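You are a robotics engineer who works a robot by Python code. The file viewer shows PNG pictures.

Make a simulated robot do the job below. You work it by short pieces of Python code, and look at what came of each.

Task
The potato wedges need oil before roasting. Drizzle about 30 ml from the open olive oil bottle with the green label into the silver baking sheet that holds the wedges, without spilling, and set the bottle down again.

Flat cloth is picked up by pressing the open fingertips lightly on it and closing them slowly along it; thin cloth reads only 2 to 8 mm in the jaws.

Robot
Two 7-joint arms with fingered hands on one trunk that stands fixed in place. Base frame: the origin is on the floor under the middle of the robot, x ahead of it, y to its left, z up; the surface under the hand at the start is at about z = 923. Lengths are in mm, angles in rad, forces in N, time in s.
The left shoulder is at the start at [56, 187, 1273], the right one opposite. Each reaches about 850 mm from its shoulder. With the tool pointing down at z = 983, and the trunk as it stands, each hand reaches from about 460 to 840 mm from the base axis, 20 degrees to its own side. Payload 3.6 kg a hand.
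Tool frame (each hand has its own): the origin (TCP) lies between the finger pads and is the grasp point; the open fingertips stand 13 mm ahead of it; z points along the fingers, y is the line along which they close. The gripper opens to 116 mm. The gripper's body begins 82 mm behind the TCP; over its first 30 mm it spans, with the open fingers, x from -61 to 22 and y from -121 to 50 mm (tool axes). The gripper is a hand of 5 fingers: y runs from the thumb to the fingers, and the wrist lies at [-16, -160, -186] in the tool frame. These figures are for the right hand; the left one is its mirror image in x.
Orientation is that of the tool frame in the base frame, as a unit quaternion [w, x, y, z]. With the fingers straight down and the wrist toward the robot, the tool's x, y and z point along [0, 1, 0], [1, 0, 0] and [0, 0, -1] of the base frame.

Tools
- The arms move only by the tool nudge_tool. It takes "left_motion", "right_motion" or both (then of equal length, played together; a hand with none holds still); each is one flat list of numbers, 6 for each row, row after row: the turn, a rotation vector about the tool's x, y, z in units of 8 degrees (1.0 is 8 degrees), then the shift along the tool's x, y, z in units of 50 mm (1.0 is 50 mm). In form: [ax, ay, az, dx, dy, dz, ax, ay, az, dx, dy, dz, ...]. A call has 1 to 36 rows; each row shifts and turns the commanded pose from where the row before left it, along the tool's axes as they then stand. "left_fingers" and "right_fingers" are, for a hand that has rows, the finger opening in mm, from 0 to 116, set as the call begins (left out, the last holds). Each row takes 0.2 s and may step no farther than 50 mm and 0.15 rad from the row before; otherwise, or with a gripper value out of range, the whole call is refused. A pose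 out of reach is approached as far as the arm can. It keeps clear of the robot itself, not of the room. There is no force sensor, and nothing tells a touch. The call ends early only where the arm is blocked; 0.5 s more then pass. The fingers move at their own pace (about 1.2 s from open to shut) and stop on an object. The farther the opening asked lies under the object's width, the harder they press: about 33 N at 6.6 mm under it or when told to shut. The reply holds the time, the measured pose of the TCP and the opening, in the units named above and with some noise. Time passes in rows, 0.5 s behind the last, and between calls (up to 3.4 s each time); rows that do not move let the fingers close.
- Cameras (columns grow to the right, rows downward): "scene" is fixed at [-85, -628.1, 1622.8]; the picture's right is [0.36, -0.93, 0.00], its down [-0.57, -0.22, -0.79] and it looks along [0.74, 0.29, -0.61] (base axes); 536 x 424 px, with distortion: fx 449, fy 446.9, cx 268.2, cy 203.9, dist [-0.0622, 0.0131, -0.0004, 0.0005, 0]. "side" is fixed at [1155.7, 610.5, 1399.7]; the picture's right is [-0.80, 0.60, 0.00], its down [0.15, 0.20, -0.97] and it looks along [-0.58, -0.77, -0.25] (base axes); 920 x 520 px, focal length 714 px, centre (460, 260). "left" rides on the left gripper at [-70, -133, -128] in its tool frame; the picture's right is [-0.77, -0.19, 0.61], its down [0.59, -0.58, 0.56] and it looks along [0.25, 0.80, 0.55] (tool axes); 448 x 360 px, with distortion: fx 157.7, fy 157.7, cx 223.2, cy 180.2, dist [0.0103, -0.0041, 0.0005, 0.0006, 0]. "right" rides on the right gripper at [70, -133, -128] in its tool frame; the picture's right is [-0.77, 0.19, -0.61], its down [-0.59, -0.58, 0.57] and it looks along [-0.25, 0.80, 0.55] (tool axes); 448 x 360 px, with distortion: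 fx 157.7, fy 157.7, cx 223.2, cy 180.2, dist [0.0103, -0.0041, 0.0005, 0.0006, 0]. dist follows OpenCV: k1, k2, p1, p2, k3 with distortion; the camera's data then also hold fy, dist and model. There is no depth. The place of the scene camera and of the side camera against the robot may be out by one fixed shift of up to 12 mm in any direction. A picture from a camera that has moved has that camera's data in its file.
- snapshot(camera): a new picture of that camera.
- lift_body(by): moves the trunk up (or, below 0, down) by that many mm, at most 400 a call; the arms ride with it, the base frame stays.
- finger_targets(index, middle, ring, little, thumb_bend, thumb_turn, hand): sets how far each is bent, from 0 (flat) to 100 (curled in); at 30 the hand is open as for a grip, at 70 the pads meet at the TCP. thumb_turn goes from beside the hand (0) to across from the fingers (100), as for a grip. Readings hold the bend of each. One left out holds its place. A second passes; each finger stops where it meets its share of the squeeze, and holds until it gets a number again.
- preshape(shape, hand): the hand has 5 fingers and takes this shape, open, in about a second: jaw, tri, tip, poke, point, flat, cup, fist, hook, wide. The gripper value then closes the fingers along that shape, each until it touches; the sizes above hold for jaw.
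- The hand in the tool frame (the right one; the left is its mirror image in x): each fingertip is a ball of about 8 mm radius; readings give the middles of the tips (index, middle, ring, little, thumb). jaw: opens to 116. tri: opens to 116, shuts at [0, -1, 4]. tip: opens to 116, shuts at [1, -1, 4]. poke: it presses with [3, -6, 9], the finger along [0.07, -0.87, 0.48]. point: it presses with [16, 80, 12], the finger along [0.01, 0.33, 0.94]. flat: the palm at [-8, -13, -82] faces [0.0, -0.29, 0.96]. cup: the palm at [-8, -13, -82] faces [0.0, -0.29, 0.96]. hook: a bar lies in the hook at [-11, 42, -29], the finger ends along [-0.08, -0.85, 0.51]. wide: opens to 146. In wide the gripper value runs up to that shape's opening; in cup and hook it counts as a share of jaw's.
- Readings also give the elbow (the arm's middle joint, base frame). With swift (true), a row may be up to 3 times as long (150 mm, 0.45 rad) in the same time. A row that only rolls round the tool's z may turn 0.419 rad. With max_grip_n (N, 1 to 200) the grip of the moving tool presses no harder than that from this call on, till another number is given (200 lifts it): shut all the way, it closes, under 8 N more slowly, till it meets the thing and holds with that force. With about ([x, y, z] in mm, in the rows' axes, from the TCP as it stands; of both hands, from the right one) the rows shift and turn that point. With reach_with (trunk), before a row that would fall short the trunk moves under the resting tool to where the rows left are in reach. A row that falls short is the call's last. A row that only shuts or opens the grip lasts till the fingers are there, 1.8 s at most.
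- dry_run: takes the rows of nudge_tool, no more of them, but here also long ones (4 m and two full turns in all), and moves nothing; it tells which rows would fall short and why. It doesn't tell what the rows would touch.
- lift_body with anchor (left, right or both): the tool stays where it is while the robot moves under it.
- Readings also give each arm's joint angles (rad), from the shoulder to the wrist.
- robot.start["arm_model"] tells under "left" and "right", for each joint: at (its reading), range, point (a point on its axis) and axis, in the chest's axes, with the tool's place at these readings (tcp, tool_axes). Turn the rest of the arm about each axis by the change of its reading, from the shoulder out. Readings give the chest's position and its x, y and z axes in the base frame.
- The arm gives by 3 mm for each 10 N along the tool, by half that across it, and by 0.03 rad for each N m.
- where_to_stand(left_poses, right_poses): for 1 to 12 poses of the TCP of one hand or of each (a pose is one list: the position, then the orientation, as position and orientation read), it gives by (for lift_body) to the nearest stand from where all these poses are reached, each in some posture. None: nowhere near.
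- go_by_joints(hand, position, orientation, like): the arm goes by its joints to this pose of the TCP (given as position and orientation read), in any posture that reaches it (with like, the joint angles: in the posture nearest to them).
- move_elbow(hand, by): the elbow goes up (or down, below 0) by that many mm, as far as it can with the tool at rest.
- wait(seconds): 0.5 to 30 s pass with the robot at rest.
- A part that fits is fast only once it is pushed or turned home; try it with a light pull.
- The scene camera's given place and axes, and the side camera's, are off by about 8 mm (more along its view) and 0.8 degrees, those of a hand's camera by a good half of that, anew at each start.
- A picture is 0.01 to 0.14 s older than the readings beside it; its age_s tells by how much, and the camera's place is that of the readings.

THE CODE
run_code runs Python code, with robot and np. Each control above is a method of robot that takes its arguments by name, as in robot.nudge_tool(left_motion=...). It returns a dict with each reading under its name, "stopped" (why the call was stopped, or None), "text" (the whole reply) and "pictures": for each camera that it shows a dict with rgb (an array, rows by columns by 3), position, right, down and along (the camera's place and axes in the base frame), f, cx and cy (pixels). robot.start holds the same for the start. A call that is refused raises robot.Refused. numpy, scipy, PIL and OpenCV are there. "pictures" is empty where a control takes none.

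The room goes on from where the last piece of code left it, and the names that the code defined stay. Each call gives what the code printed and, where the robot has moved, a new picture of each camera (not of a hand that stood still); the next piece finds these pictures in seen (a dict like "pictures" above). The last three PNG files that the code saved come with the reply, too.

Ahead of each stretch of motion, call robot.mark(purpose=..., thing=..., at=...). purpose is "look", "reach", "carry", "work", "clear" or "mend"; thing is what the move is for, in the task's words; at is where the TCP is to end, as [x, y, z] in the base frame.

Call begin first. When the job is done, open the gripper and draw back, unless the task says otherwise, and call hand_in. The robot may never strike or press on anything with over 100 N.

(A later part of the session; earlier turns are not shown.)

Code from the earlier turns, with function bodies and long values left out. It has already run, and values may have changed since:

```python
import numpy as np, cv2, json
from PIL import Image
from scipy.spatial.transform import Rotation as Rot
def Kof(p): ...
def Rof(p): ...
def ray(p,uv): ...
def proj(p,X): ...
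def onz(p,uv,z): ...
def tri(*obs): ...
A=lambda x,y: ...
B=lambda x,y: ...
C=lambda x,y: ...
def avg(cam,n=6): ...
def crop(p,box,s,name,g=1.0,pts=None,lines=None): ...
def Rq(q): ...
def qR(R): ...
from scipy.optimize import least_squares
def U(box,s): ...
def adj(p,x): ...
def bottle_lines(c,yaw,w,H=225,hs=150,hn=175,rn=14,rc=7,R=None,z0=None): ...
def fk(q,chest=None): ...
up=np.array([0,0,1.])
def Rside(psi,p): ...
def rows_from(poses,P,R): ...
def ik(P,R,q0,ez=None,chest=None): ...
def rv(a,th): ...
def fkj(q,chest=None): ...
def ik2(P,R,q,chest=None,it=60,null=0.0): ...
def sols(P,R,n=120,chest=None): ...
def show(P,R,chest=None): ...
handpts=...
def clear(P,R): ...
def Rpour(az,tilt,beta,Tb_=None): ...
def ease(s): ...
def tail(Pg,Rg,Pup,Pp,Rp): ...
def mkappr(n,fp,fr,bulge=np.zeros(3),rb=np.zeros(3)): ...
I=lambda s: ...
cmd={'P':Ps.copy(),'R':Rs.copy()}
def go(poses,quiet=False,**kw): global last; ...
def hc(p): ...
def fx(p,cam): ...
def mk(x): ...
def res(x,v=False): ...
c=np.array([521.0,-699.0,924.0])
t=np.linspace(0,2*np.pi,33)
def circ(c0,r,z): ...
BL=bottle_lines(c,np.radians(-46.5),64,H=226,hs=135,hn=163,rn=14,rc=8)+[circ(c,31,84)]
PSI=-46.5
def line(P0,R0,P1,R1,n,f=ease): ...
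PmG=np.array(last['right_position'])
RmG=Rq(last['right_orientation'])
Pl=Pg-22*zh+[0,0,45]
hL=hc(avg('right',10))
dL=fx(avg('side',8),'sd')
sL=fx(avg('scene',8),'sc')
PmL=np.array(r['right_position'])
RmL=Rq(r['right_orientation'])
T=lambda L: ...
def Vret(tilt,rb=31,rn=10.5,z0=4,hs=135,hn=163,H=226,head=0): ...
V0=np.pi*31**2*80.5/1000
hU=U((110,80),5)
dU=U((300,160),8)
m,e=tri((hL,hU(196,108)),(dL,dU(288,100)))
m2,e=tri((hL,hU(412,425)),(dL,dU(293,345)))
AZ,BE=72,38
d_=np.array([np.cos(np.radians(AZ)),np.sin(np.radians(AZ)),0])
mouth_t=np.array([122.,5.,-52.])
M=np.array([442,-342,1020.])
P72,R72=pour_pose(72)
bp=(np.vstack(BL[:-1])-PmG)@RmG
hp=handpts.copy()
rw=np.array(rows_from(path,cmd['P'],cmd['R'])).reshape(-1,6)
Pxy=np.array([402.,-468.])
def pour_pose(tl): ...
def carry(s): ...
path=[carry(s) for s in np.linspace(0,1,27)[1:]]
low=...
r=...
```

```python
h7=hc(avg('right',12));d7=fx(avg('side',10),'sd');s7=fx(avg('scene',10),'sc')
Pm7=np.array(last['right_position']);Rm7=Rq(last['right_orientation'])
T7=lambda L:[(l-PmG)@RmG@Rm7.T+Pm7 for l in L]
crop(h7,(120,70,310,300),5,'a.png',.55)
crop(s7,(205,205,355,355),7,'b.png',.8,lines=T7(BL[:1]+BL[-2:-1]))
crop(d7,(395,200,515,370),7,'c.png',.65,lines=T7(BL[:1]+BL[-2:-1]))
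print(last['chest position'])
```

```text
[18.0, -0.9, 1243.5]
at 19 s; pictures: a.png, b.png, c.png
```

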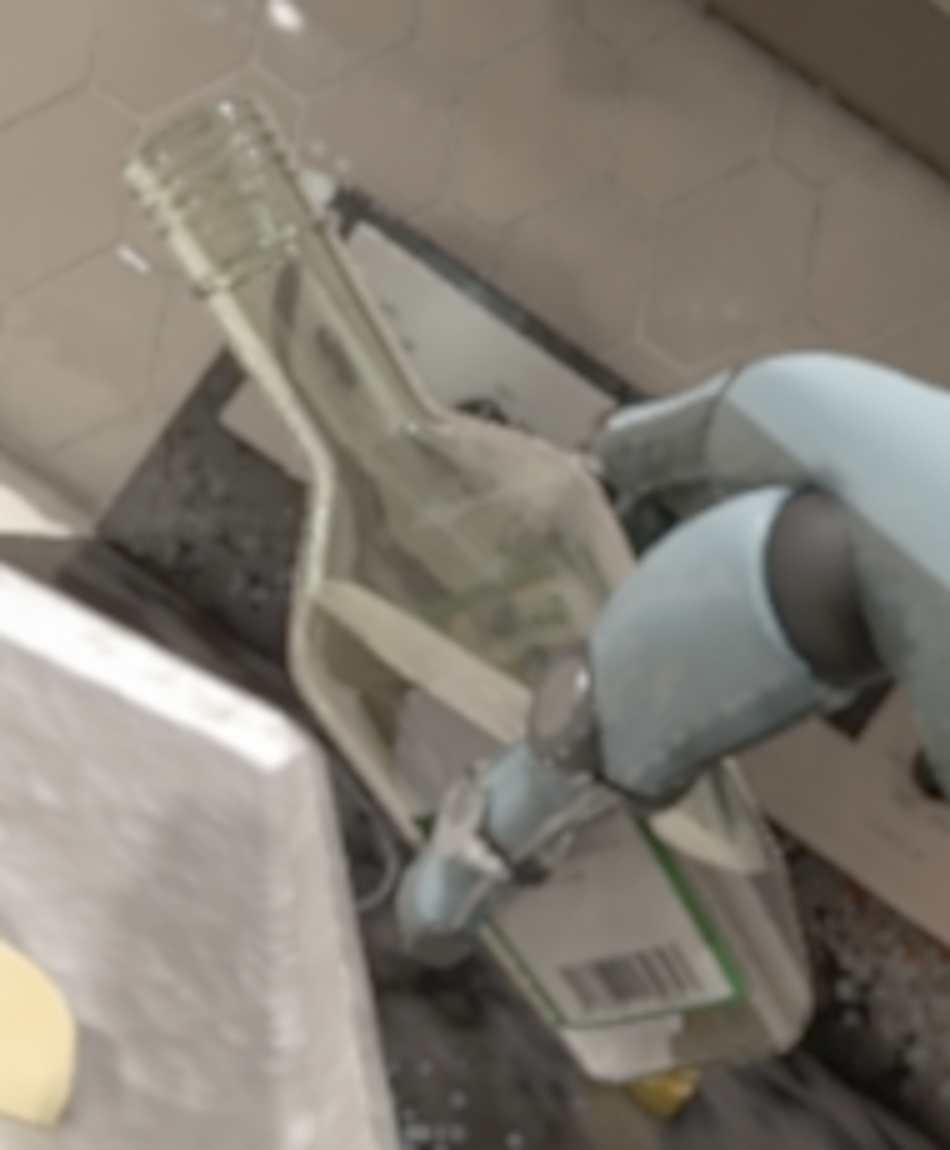

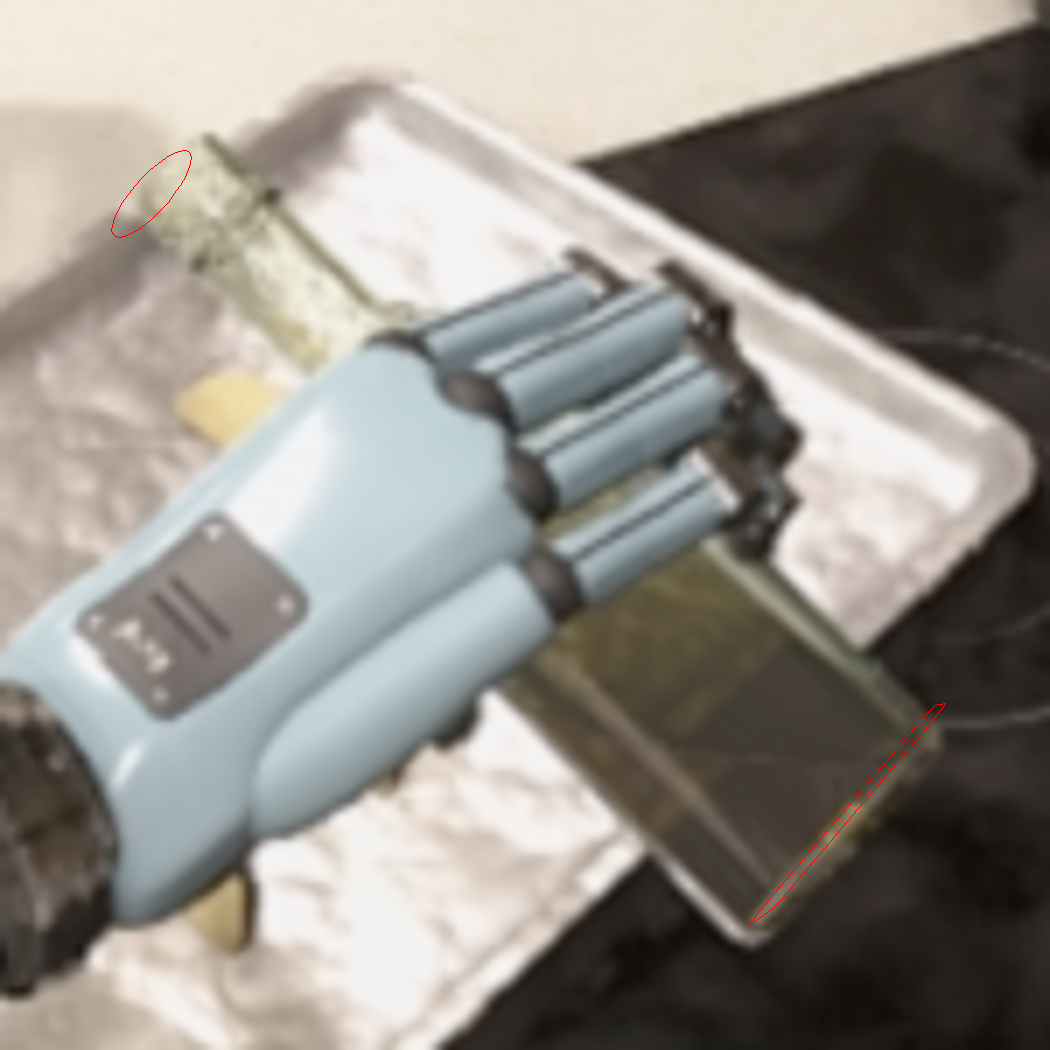

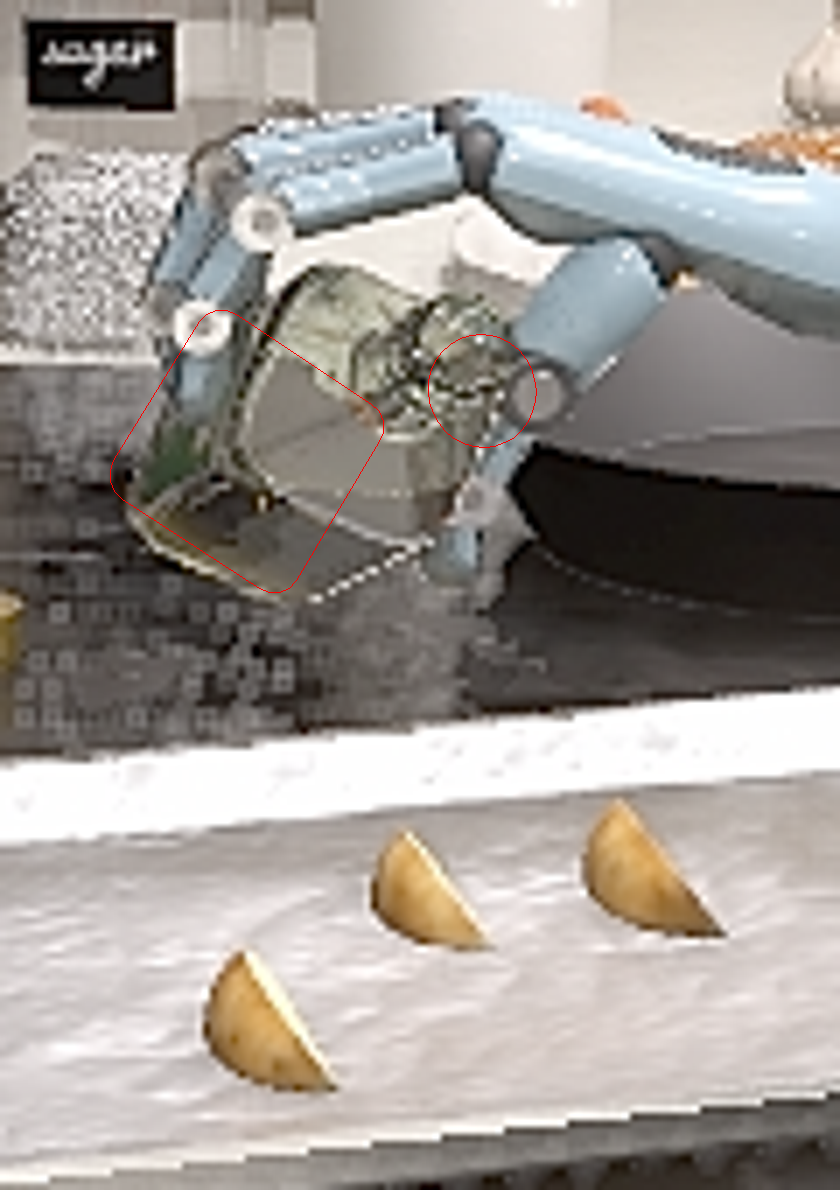

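```python
def sqpts(w,rc):
    pts=[]
    for k in range(4):
        a=k*np.pi/2; cx=(w/2-rc)*np.sqrt(2)*np.array([np.cos(a+np.pi/4),np.sin(a+np.pi/4)])
        for b in np.linspace(0,np.pi/2,6): pts.append(cx+rc*np.array([np.cos(a+b),np.sin(a+b)]))
    return np.array(pts)
def body_pts(w=64,rc=9,hs=133):
    s=sqpts(w,rc);s0=sqpts(w-5,rc-2)
    return np.vstack([np.c_[s0,np.zeros(24)],np.c_[s,np.full(24,4)],np.c_[s,np.full(24,hs)],np.c_[14*np.cos(t),14*np.sin(t),np.full(33,164)]])
def neck_pts(rn=13.5): return np.vstack([np.c_[rn*np.cos(t),rn*np.sin(t),np.full(33,z)] for z in(160,226)])
def hd(p,X,uvs):
    H=cv2.convexHull(proj(p,X).astype(np.float32)*20)
    return [cv2.pointPolygonTest(H,(float(u*20),float(v*20)),True)/20 for u,v in uvs]
h7U=U((120,70),5);s7U=U((205,205),7);d7U=U((395,200),7)
obs7=[(h7,'b',[h7U(*x) for x in[(298,685),(350,765),(410,840),(590,1073),(690,1072),(795,1047),(812,1000),(775,850),(735,765),(620,530),(597,470),(300,580),(520,440)]]),
(h7,'n',[h7U(*x) for x in[(230,340),(290,420),(345,258),(400,360)]]),(h7,'m',h7U(191,140)),
(s7,'b',[s7U(*x) for x in[(500,700),(650,860),(750,945),(850,852),(941,740),(860,650),(780,575)]]),
(s7,'n',[s7U(*x) for x in[(220,285),(300,365),(300,243),(370,310)]]),(s7,'m',s7U(177,172)),
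(d7,'b',[d7U(*x) for x in[(126,520),(200,570),(285,604),(380,572),(320,264)]]),(d7,'m',d7U(466,350))]
# bottle frame (z along axis, origin base) in tool frame, nominal
Rbt0=RmG.T@Rot.from_euler('z',-46.5,degrees=True).as_matrix();Pbt0=RmG.T@(c-PmG)
def bpose(x,Pm,Rm): return Pm+Rm@(Pbt0+x[:3]),Rm@Rot.from_rotvec(x[3:6]).as_matrix()@Rbt0
def fit(obs,Pm,Rm,x0=np.zeros(6)):
    def f(x):
        Pb,Rb=bpose(x,Pm,Rm);r=[]
        for p,k,uv in obs:
            if k=='b':r+=hd(p,Pb+body_pts()@Rb.T,uv)
            elif k=='n':r+=hd(p,Pb+neck_pts()@Rb.T,uv)
            else:r+=list(proj(p,Pb+Rb@[0,0,226])[0]-uv)
        return np.array(r)
    def jac(x): return np.array([(f(x+h)-f(x-h))/(2*h.sum()) for h in np.diag([.3,.3,.3,.003,.003,.003])]).T
    o=least_squares(f,x0,jac,loss='soft_l1',x_scale=[1,1,1,.01,.01,.01]);return o.x,o.fun
x7,e=fit(obs7,Pm7,Rm7);print(x7,np.degrees(x7[3:]),e.round(1))
Pb,Rb=bpose(x7,Pm7,Rm7);tl7=np.degrees(np.arccos(Rb[2,2]));print('tilt',tl7,'mouth',Pb+226*Rb[:,2])
from scipy.optimize import brentq
def surf(Pb,Rb,V,rb=31,rn=10.5,z0=4,hs=135,hn=163,H=226):
    tl=np.degrees(np.arccos(Rb[2,2]));th=np.radians(tl)
    hdd=brentq(lambda h:Vret(tl,rb,rn,z0,hs,hn,H,h)-V,-200,60)
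    ax=Rb[:,2];u=up-ax*ax[2];u/=np.linalg.norm(u);w=np.cross(ax,u)
    z=np.arange(z0,H+.1,1.);r=np.interp(z,[0,hs,hn,H],[rb,rb,rn,rn]);d=((H-z)*np.cos(th)+hdd)/np.sin(th)-rn
    k=np.abs(d)<r;z,r,d=z[k],r[k],d[k];s=np.sqrt(r*r-d*d)
    C_=Pb+z[:,None]*ax+d[:,None]*u;L=np.vstack([C_+s[:,None]*w,(C_-s[:,None]*w)[::-1]]);return np.vstack([L,L[:1]]),hdd
Ls,hh=surf(Pb,Rb,V0);print(hh)
B7=bottle_lines(Pb,0,64,H=226,hs=133,hn=163,rn=13.5,rc=9,R=Rb)
crop(h7,(120,70,310,300),5,'a.png',.55,lines=B7[:2]+B7[-2:]+[Ls])
crop(s7,(205,205,355,355),7,'b.png',.8,lines=B7[:1]+B7[-1:]+[Ls])
crop(d7,(395,200,515,310),8,'c.png',.65,lines=B7[-1:]+[Ls])
```

```text
[-2.511 -7.248  4.644  0.137  0.053  0.02 ] [7.84  3.013 1.124] [ 0.3  0.6  1.1  0.9 -1.4 -0.2 -0.2  0.7  0.5  0.4 -0.8 -1.8 -0.9  0.4  1.7  0.9  1.2  0.3 -0.1 -0.5 -1.2 -0.8 -0.7 -0.5 -0.6 -0.3  1.2  1.3  2.3
  2.   0.2  0.6 -0.5 -0.8  0.1  0.4  0.6 -0.3 -0.1]
tilt 67.31995932279185 mouth [ 437.316 -354.616 1091.223]
-44.60661748572802
at 19 s; pictures: a.png, b.png, c.png
```

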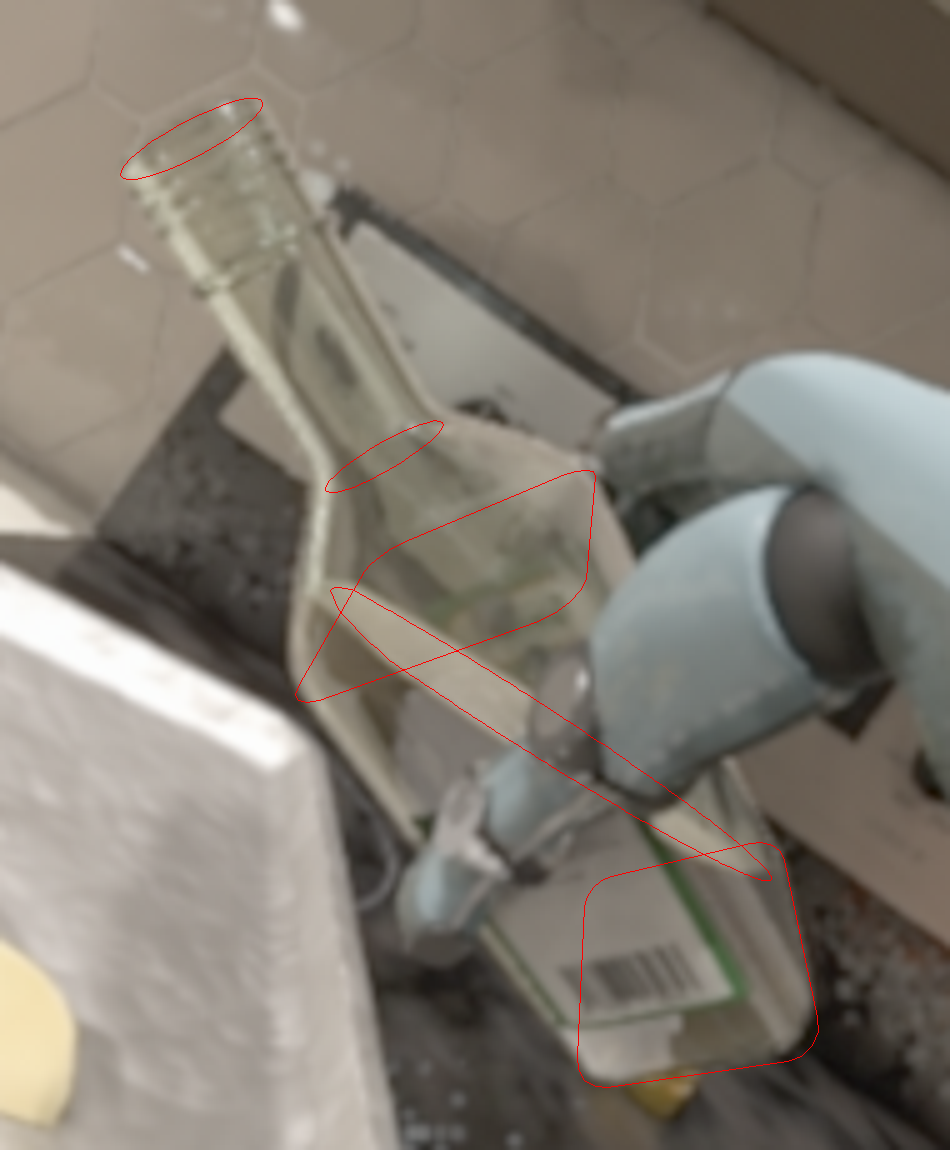

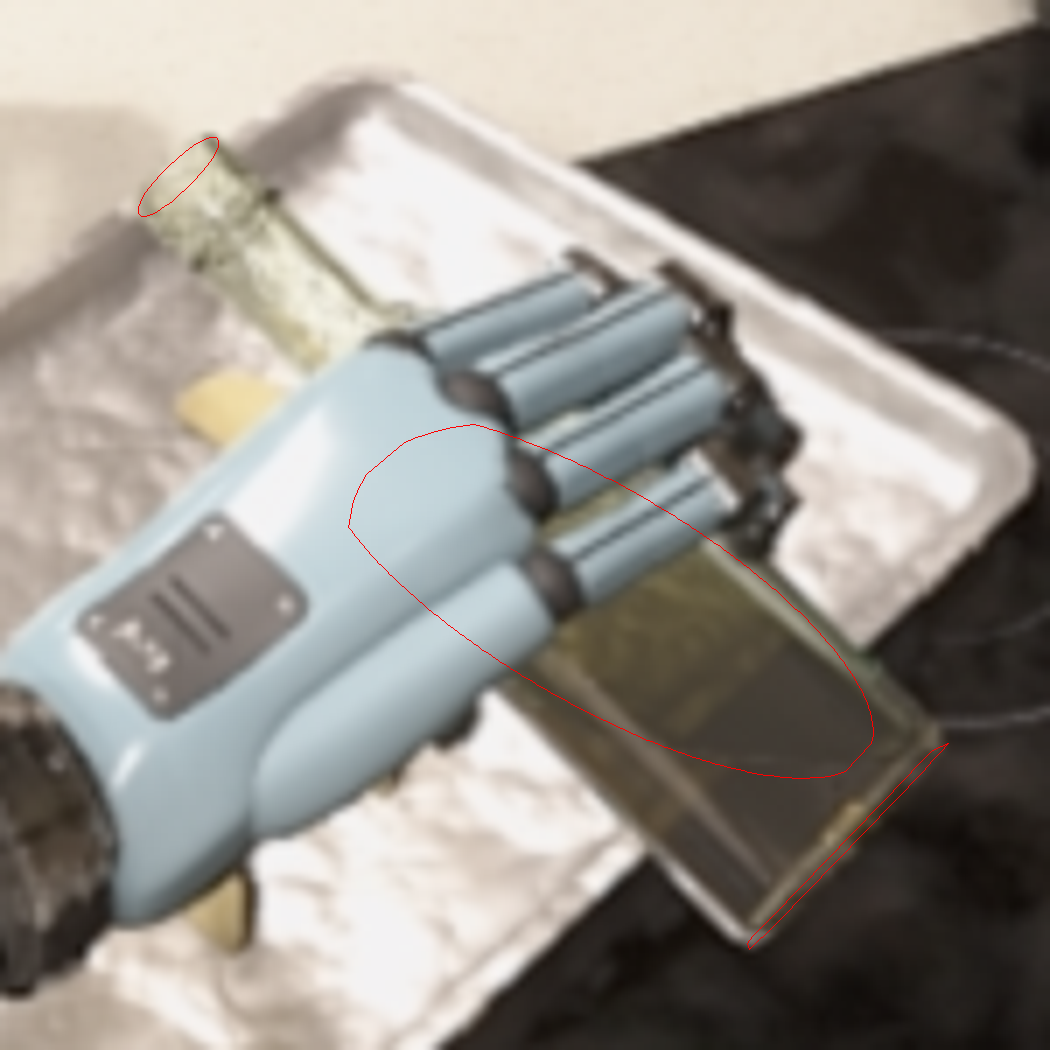

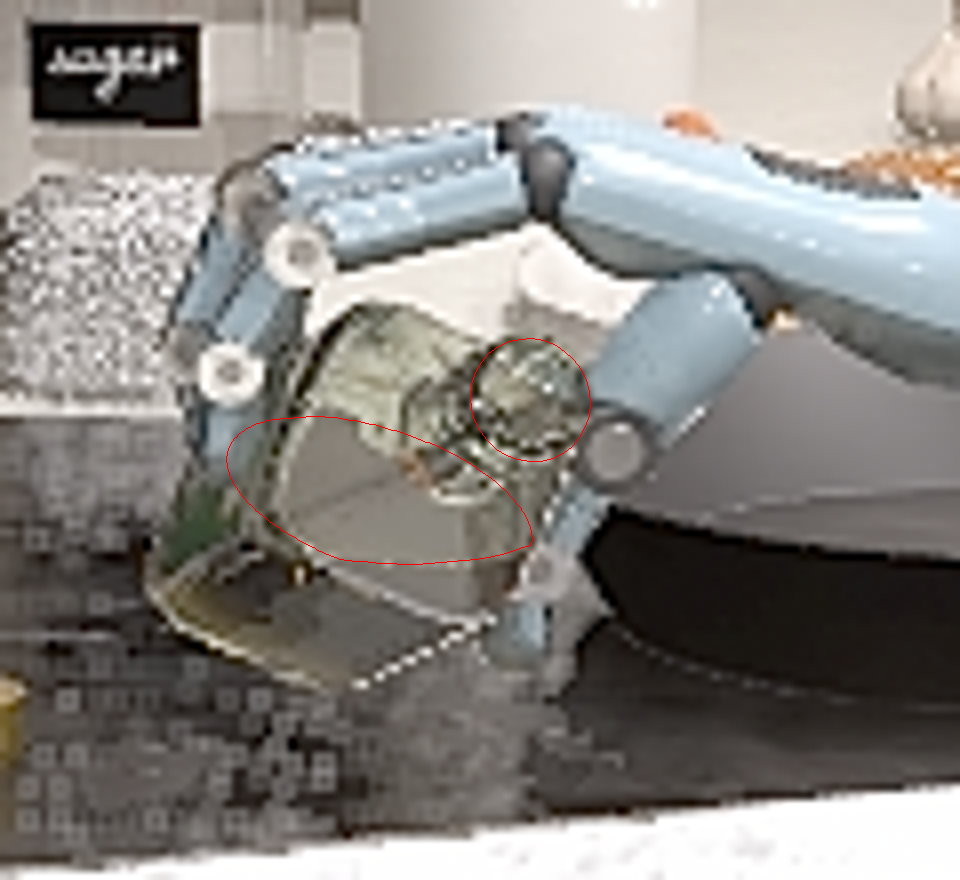

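```python
def pour_pose(tl):
    R=Rpour(AZ,tl,BE)
    z=np.interp(tl,[0,20,40,60,72,84,90,100],[1070,1076,1072,1052,1034,1019,1013,1013])
    return np.r_[Pxy,z],R
cur=72.
def tilt_to(tl,n,f=ease,**kw):
    global cur
    r=go([pour_pose(cur+(tl-cur)*f(s)) for s in np.linspace(0,1,n+1)[1:]],**kw);cur=tl;return r
bpf=Pbt0+x7[:3]+body_pts()@(Rot.from_rotvec(x7[3:]).as_matrix()@Rbt0).T
print([(t_,(pour_pose(t_)[0]+bpf@pour_pose(t_)[1].T)[:,2].min().round(0)) for t_ in (72,80,86,90,93)])
robot.mark(purpose='work',thing='olive oil, poured into the silver baking sheet',at=[float(v) for v in pour_pose(91)[0]])
r=tilt_to(86,8)
h8=hc(avg('right',10));d8=fx(avg('side',6),'sd');s8=fx(avg('scene',6),'sc')
def toolpose(p):
    # tool pose from an averaged raw hand camera pose
    R=Rof(p).T@Rc_t;return np.array(p['position'])-R@Pc_t,R
Rc_t=Rof(h7)@Rm7;Pc_t=Rm7.T@(h7['position']-Pm7)
Pm8,Rm8=toolpose(h8)
Pb,Rb=bpose(x7,Pm8,Rm8);Ls,hh=surf(Pb,Rb,V0);print('tilt',np.degrees(np.arccos(Rb[2,2])),'head',hh,'mouth',Pb+226*Rb[:,2])
B8=bottle_lines(Pb,0,64,H=226,hs=133,hn=163,rn=13.5,rc=9,R=Rb)
crop(h8,(120,70,310,300),5,'a.png',.55,lines=B8[:2]+B8[-2:]+[Ls])
crop(h8,(120,70,310,300),5,'b.png',.55)
crop(d8,(395,200,515,370),7,'c.png',.65)
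```

```text
[(72, np.float64(966.0)), (80, np.float64(967.0)), (86, np.float64(968.0)), (90, np.float64(970.0)), (93, np.float64(975.0))]
t 21.2 stopped None P [ 401.  -466.5 1018. ] err [-1.   1.5  1. ] [ 0.02  0.2  -0.15] open 77.7 q [-0.527, 1.388, -0.14, 2.346, -0.684, -1.244, 1.759] el [-26.1, -497.0, 1192.9]
tilt 81.29985183371527 head -9.14995119188228 mouth [ 440.657 -344.662 1042.581]
at 22 s; pictures: scene, right, side, a.png, b.png, c.png
```

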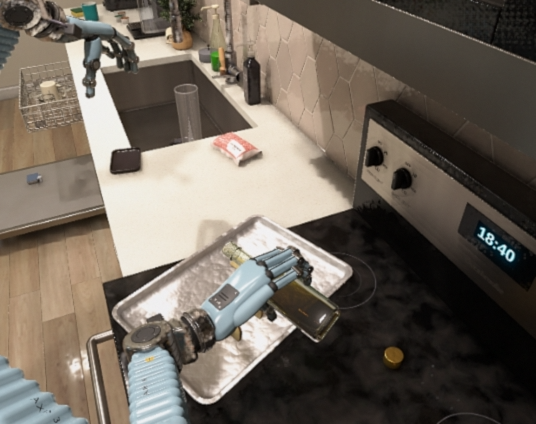

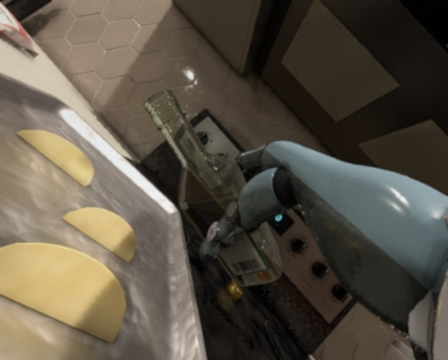

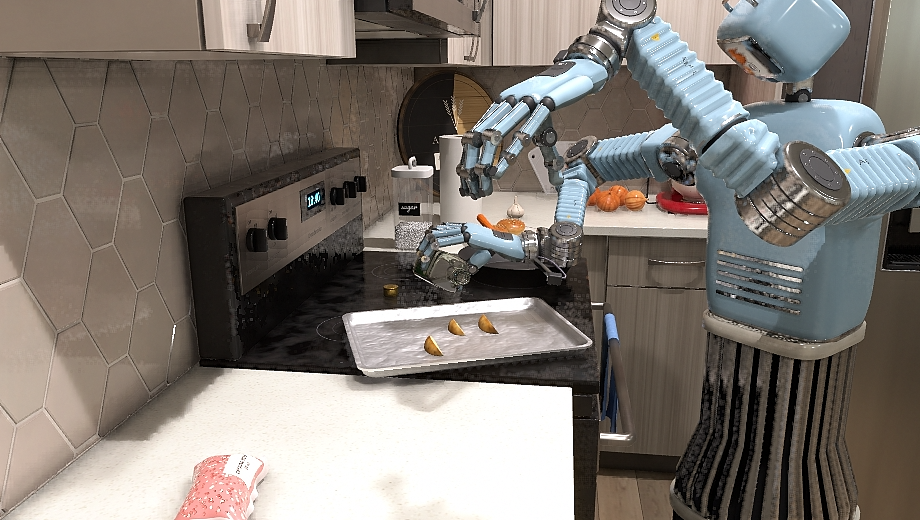

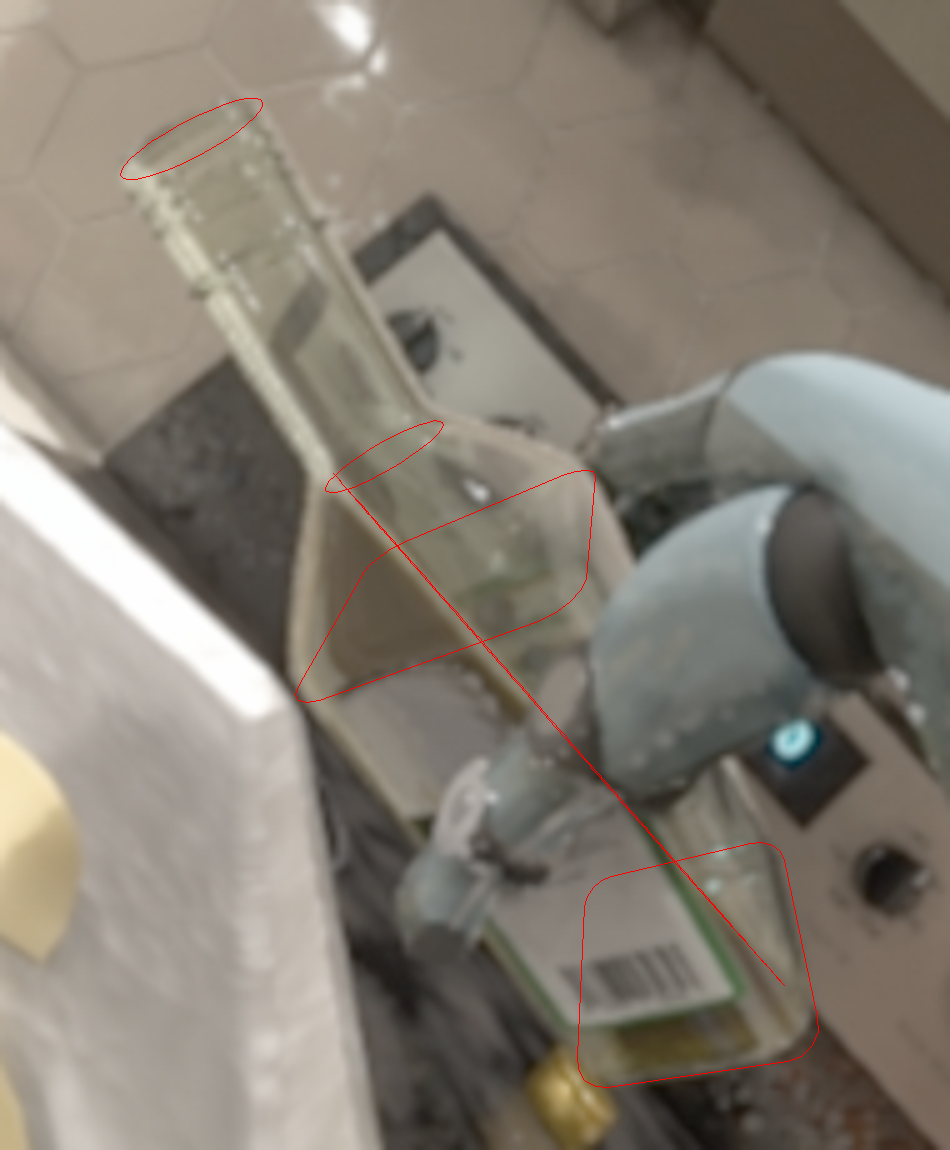

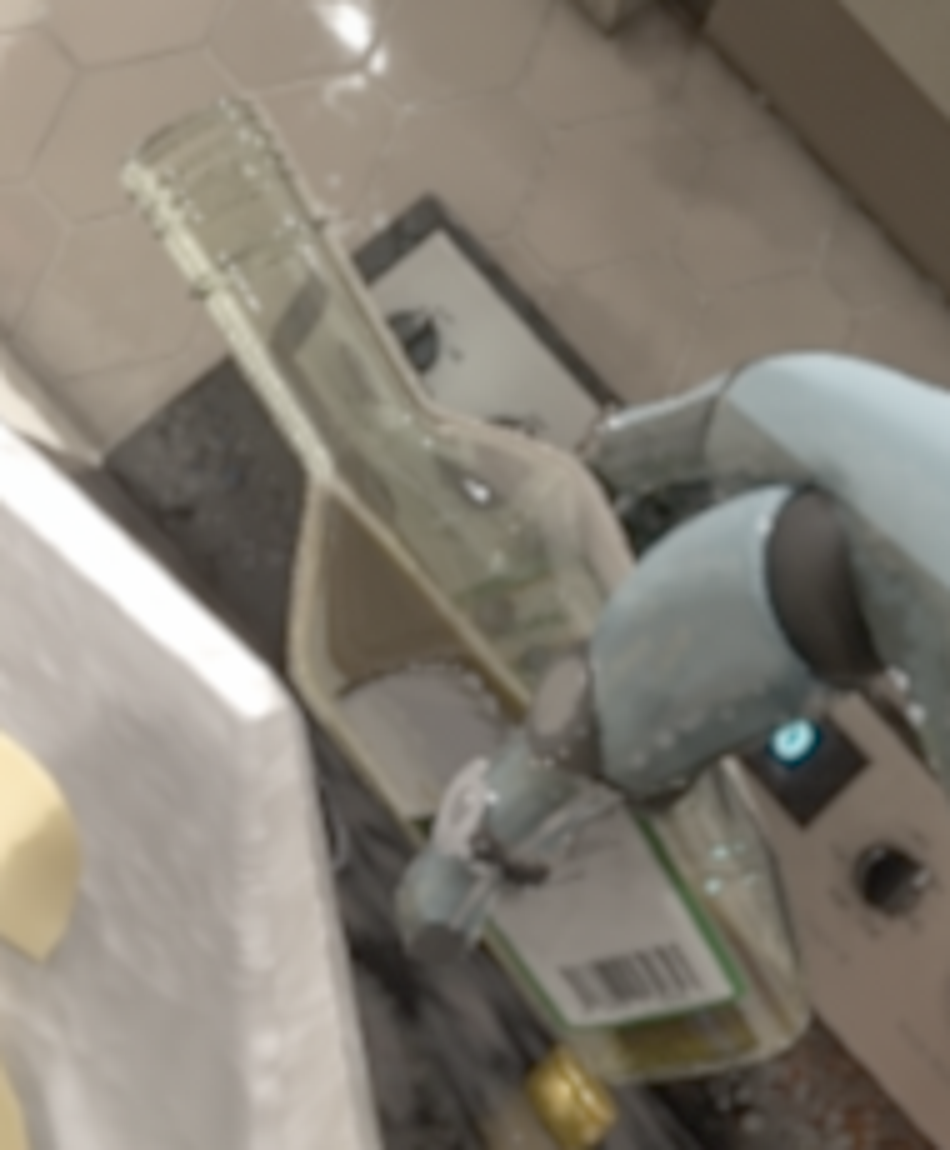

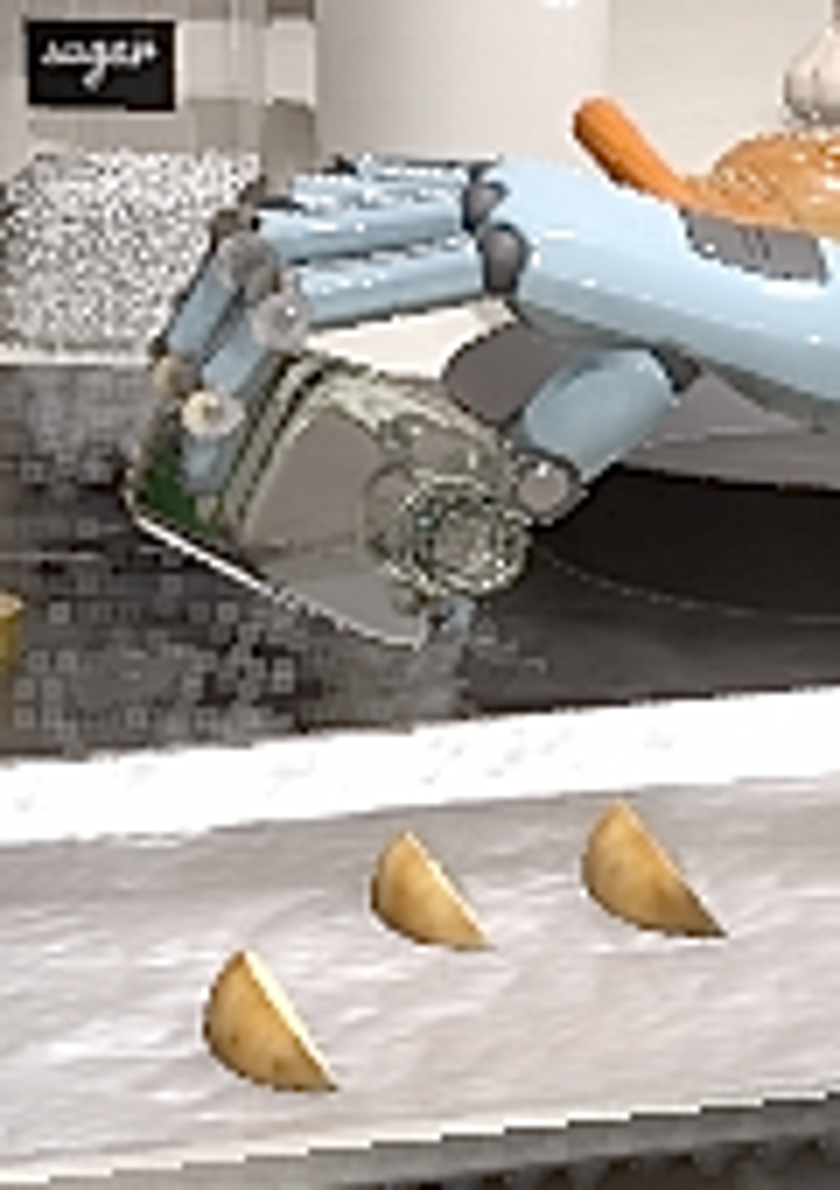

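```python
import time
def rect(p,Pb,Rb,s=5,g=.55,u=(-10,260),v=(-115,45)):
    # picture laid on the vertical plane through the bottle's axis; origin under/over the base, v=0 at the lip's height
    ax=Rb[:,2];dh=np.r_[ax[:2],0];dh/=np.linalg.norm(dh);zl=(Pb+226*ax)[2]-10.5
    uu,vv=np.meshgrid(np.arange(u[1],u[0],-1/s),np.arange(v[1],v[0],-1/s))
    X=np.r_[Pb[:2],zl]+uu.reshape(-1,1)*dh+vv.reshape(-1,1)*up
    cc=(X-p['position'])@Rof(p).T;xn=cc[:,0]/cc[:,2];yn=cc[:,1]/cc[:,2];r2_=xn*xn+yn*yn;k=p['dist'];f_=1+k[0]*r2_+k[1]*r2_**2
    xd=xn*f_+2*k[2]*xn*yn+k[3]*(r2_+2*xn*xn);yd=yn*f_+k[2]*(r2_+2*yn*yn)+2*k[3]*xn*yn
    mx=(p['f']*xd+p['cx']).reshape(uu.shape).astype(np.float32);my=(p['fy']*yd+p['cy']).reshape(uu.shape).astype(np.float32)
    im=cv2.remap(p['rgb'].astype(np.float32),mx,my,cv2.INTER_CUBIC)
    return np.clip(255*(np.clip(im,0,255)/255)**g,0,255).astype(np.uint8)
log=[]
def look(n=4,tag=''):
    h=hc(avg('right',n));d=fx(avg('side',2),'sd');Pm,Rm=toolpose(h);Pb,Rb=bpose(x7,Pm,Rm)
    e=dict(h=h,d=d,Pb=Pb,Rb=Rb,tilt=np.degrees(np.arccos(Rb[2,2])),t=last['time_s'],nom=cur);log.append(e)
    print(tag,'t',e['t'],'nom',cur,'tilt %.2f'%e['tilt'],'head(V0) %.1f'%surf(Pb,Rb,V0)[1],'Veq %.1f'%(V0-Vret(e['tilt'])));return e
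r=tilt_to(89.3,5)
e=look(6)
Image.fromarray(rect(e['h'],e['Pb'],e['Rb'])).save('a.png')
crop(e['d'],(395,230,515,370),7,'b.png',.8)
```

```text
t 23.4 stopped None P [ 401.6 -465.9 1014.9] err [-0.4  2.1  1.2] [-0.09 -0.01 -0.22] open 77.7 q [-0.492, 1.37, -0.182, 2.335, -0.716, -1.26, 1.703] el [-22.3, -493.6, 1183.5]
 t 23.4 nom 89.3 tilt 84.69 head(V0) -0.6 Veq -6.2
at 24 s; pictures: scene, right, side, a.png, b.png
```

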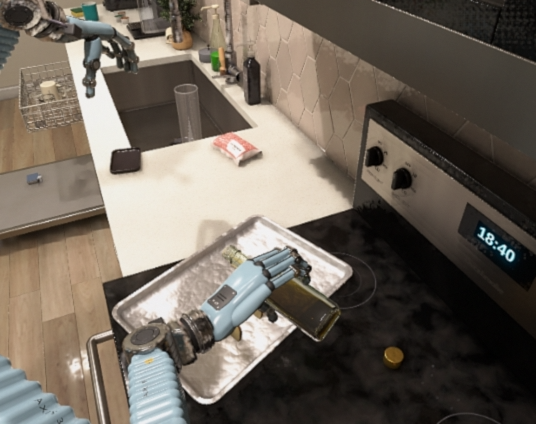

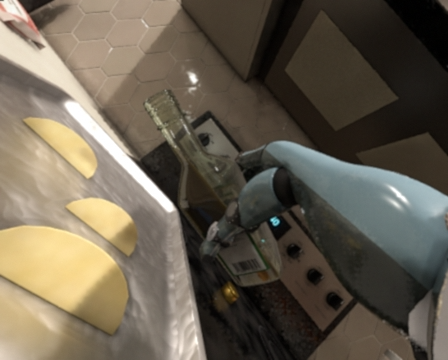

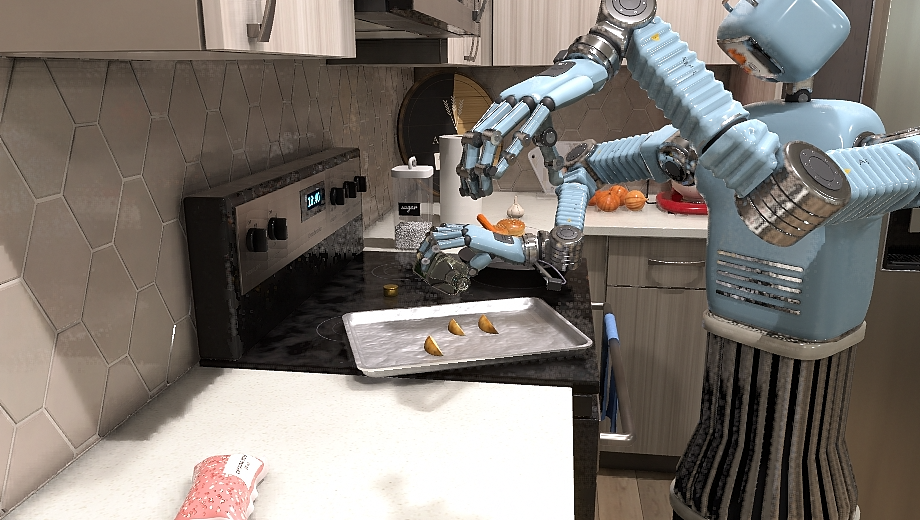

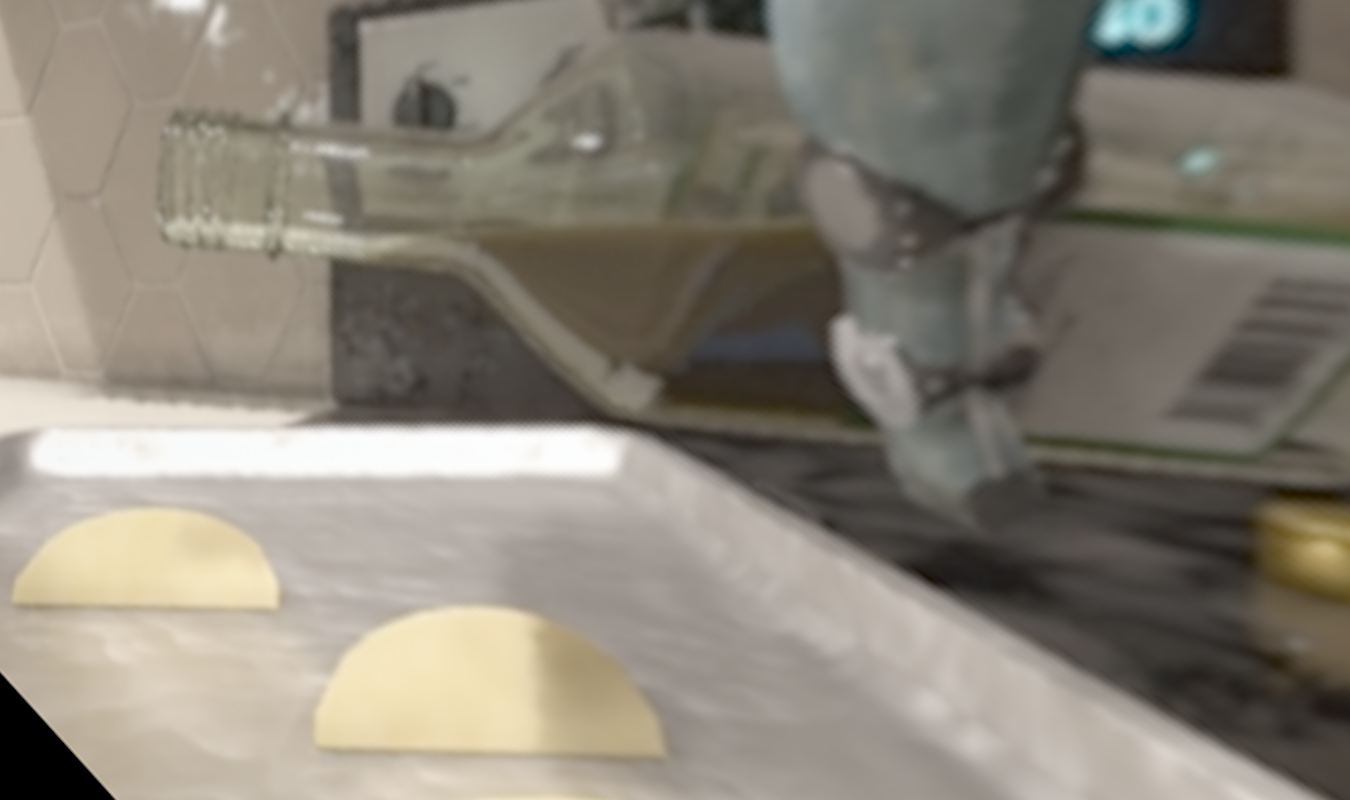

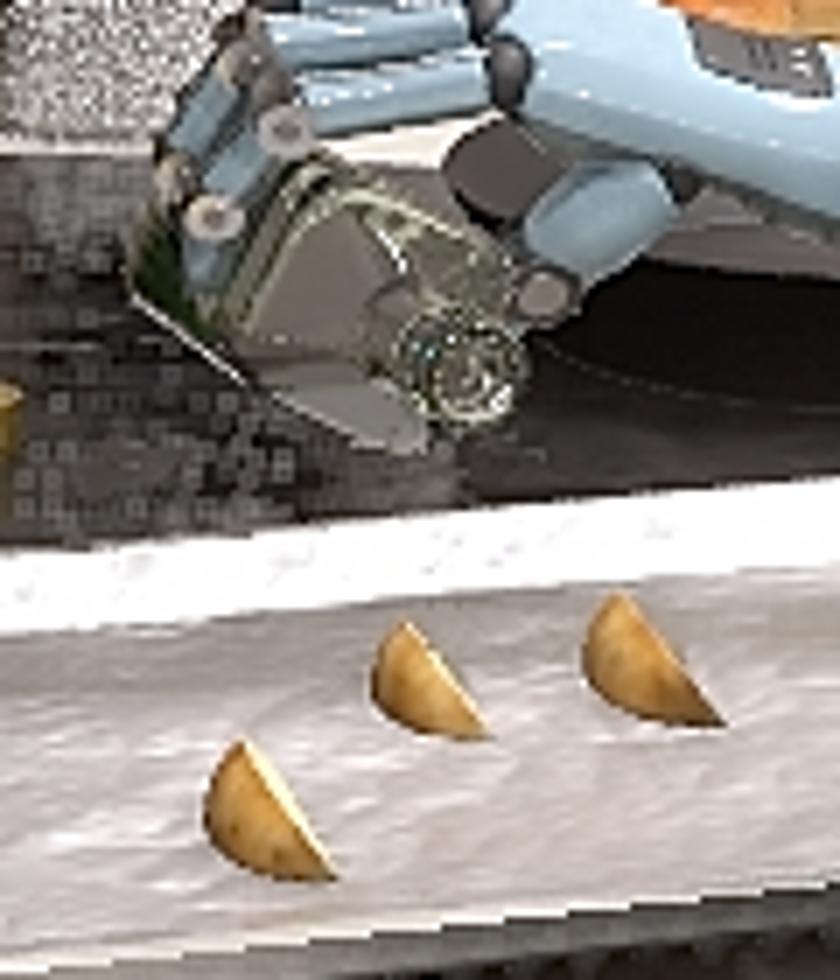

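```python
from scipy.ndimage import map_coordinates,gaussian_filter1d
def edge_prof(e,zr=(112,150),rb=31,offs=np.arange(-9,9.01,.1)):
    # brightness across level heights (relative to V0's level) on the camera's side of the wall
    Pb,Rb,h=e['Pb'],e['Rb'],e['h'];tl=e['tilt'];th=np.radians(tl)
    h0=brentq(lambda x:Vret(tl,head=x)-V0,-200,60)
    ax=Rb[:,2];u=up-ax*ax[2];u/=np.linalg.norm(u);w=np.cross(ax,u)
    if w@(h['position']-Pb)<0:w=-w
    z=np.arange(zr[0],zr[1],1.);r=np.interp(z,[0,135,163,226],[rb,rb,10.5,10.5]);out=[]
    for o_ in offs:
        d=((226-z)*np.cos(th)+h0+o_)/np.sin(th)-10.5;s=np.sqrt(np.maximum(r*r-d*d,0))
        uv=proj(h,Pb+z[:,None]*ax+d[:,None]*u+s[:,None]*w)
        out.append([map_coordinates(h['rgb'][...,k].astype(float),[uv[:,1],uv[:,0]],order=3).mean() for k in range(3)])
    return offs,np.array(out),h0
def gauge(e,zr=(112,146),ch=2):
    offs,pr,h0=edge_prof(e,zr,offs=np.arange(-8,6.01,.2));y=pr[:,ch];g=np.gradient(gaussian_filter1d(y,1.5),offs)
    i=np.argmax(g[5:-5])+5;k=slice(max(i-6,0),i+7);wg=np.maximum(g[k]-.4*g[i],0);o_=(offs[k]*wg).sum()/wg.sum()
    return o_,V0-Vret(e['tilt'],head=h0+o_)
e8=dict(h=h8);e8['Pb'],e8['Rb']=bpose(x7,Pm8,Rm8);e8['tilt']=np.degrees(np.arccos(e8['Rb'][2,2]))
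e0=look(16)
for ee in (e8,log[0],e0): print([np.round(gauge(ee,zr),2) for zr in[(112,128),(128,146),(112,146)]])
import matplotlib;matplotlib.use('Agg');import matplotlib.pyplot as plt
fig,axs=plt.subplots(1,2,figsize=(11,4))
for a_,ee in zip(axs,(e8,e0)):
    offs,pr,h0=edge_prof(ee,(112,146),offs=np.arange(-9,9,.25))
    for k,cn in enumerate('rgb'):a_.plot(offs,pr[:,k],cn)
    a_.grid()
plt.savefig('a.png');plt.close()
```

```text
t 23.4 nom 89.3 tilt 84.67 head(V0) -0.7 Veq -6.6
[array([-2.  , 18.11]), array([-1.87, 16.94]), array([-1.94, 17.52])]
[array([-1.84, 18.  ]), array([-1.56, 15.25]), array([-1.7 , 16.62])]
[array([-1.93, 18.85]), array([-1.68, 16.44]), array([-1.81, 17.64])]
Traceback (most recent call last):
  File "code28", line 22, in <module>
    import matplotlib;matplotlib.use('Agg');import matplotlib.pyplot as plt
    ^^^^^^^^^^^^^^^^^
ModuleNotFoundError: No module named 'matplotlib'
at 24 s; pictures: none, as the robot has not moved
```

```python
G0=17.5
def poured(e): return gauge(e)[1]-G0
r=tilt_to(90.4,4)
e=look(3);print('poured',round(poured(e),1))
Image.fromarray(rect(e['h'],e['Pb'],e['Rb'])).save('a.png')
crop(e['d'],(335,230,600,385),4.5,'b.png',1)
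if poured(e)<20:
    last=robot.wait(seconds=1.0);e=look(3);print('poured',round(poured(e),1))
    Image.fromarray(rect(e['h'],e['Pb'],e['Rb'])).save('c.png')
```

```text
t 24.9 stopped None P [ 402.  -466.3 1014.3] err [0.  1.7 1.3] [-0.09  0.14 -0.22] open 77.7 q [-0.487, 1.372, -0.19, 2.335, -0.719, -1.264, 1.684] el [-24.8, -495.3, 1184.0]
 t 24.9 nom 90.4 tilt 85.84 head(V0) 2.1 Veq 21.6
poured -0.5
 t 26.6 nom 90.4 tilt 85.78 head(V0) 2.0 Veq 20.3
poured -0.2
at 27 s; pictures: scene, side, a.png, b.png, c.png
```

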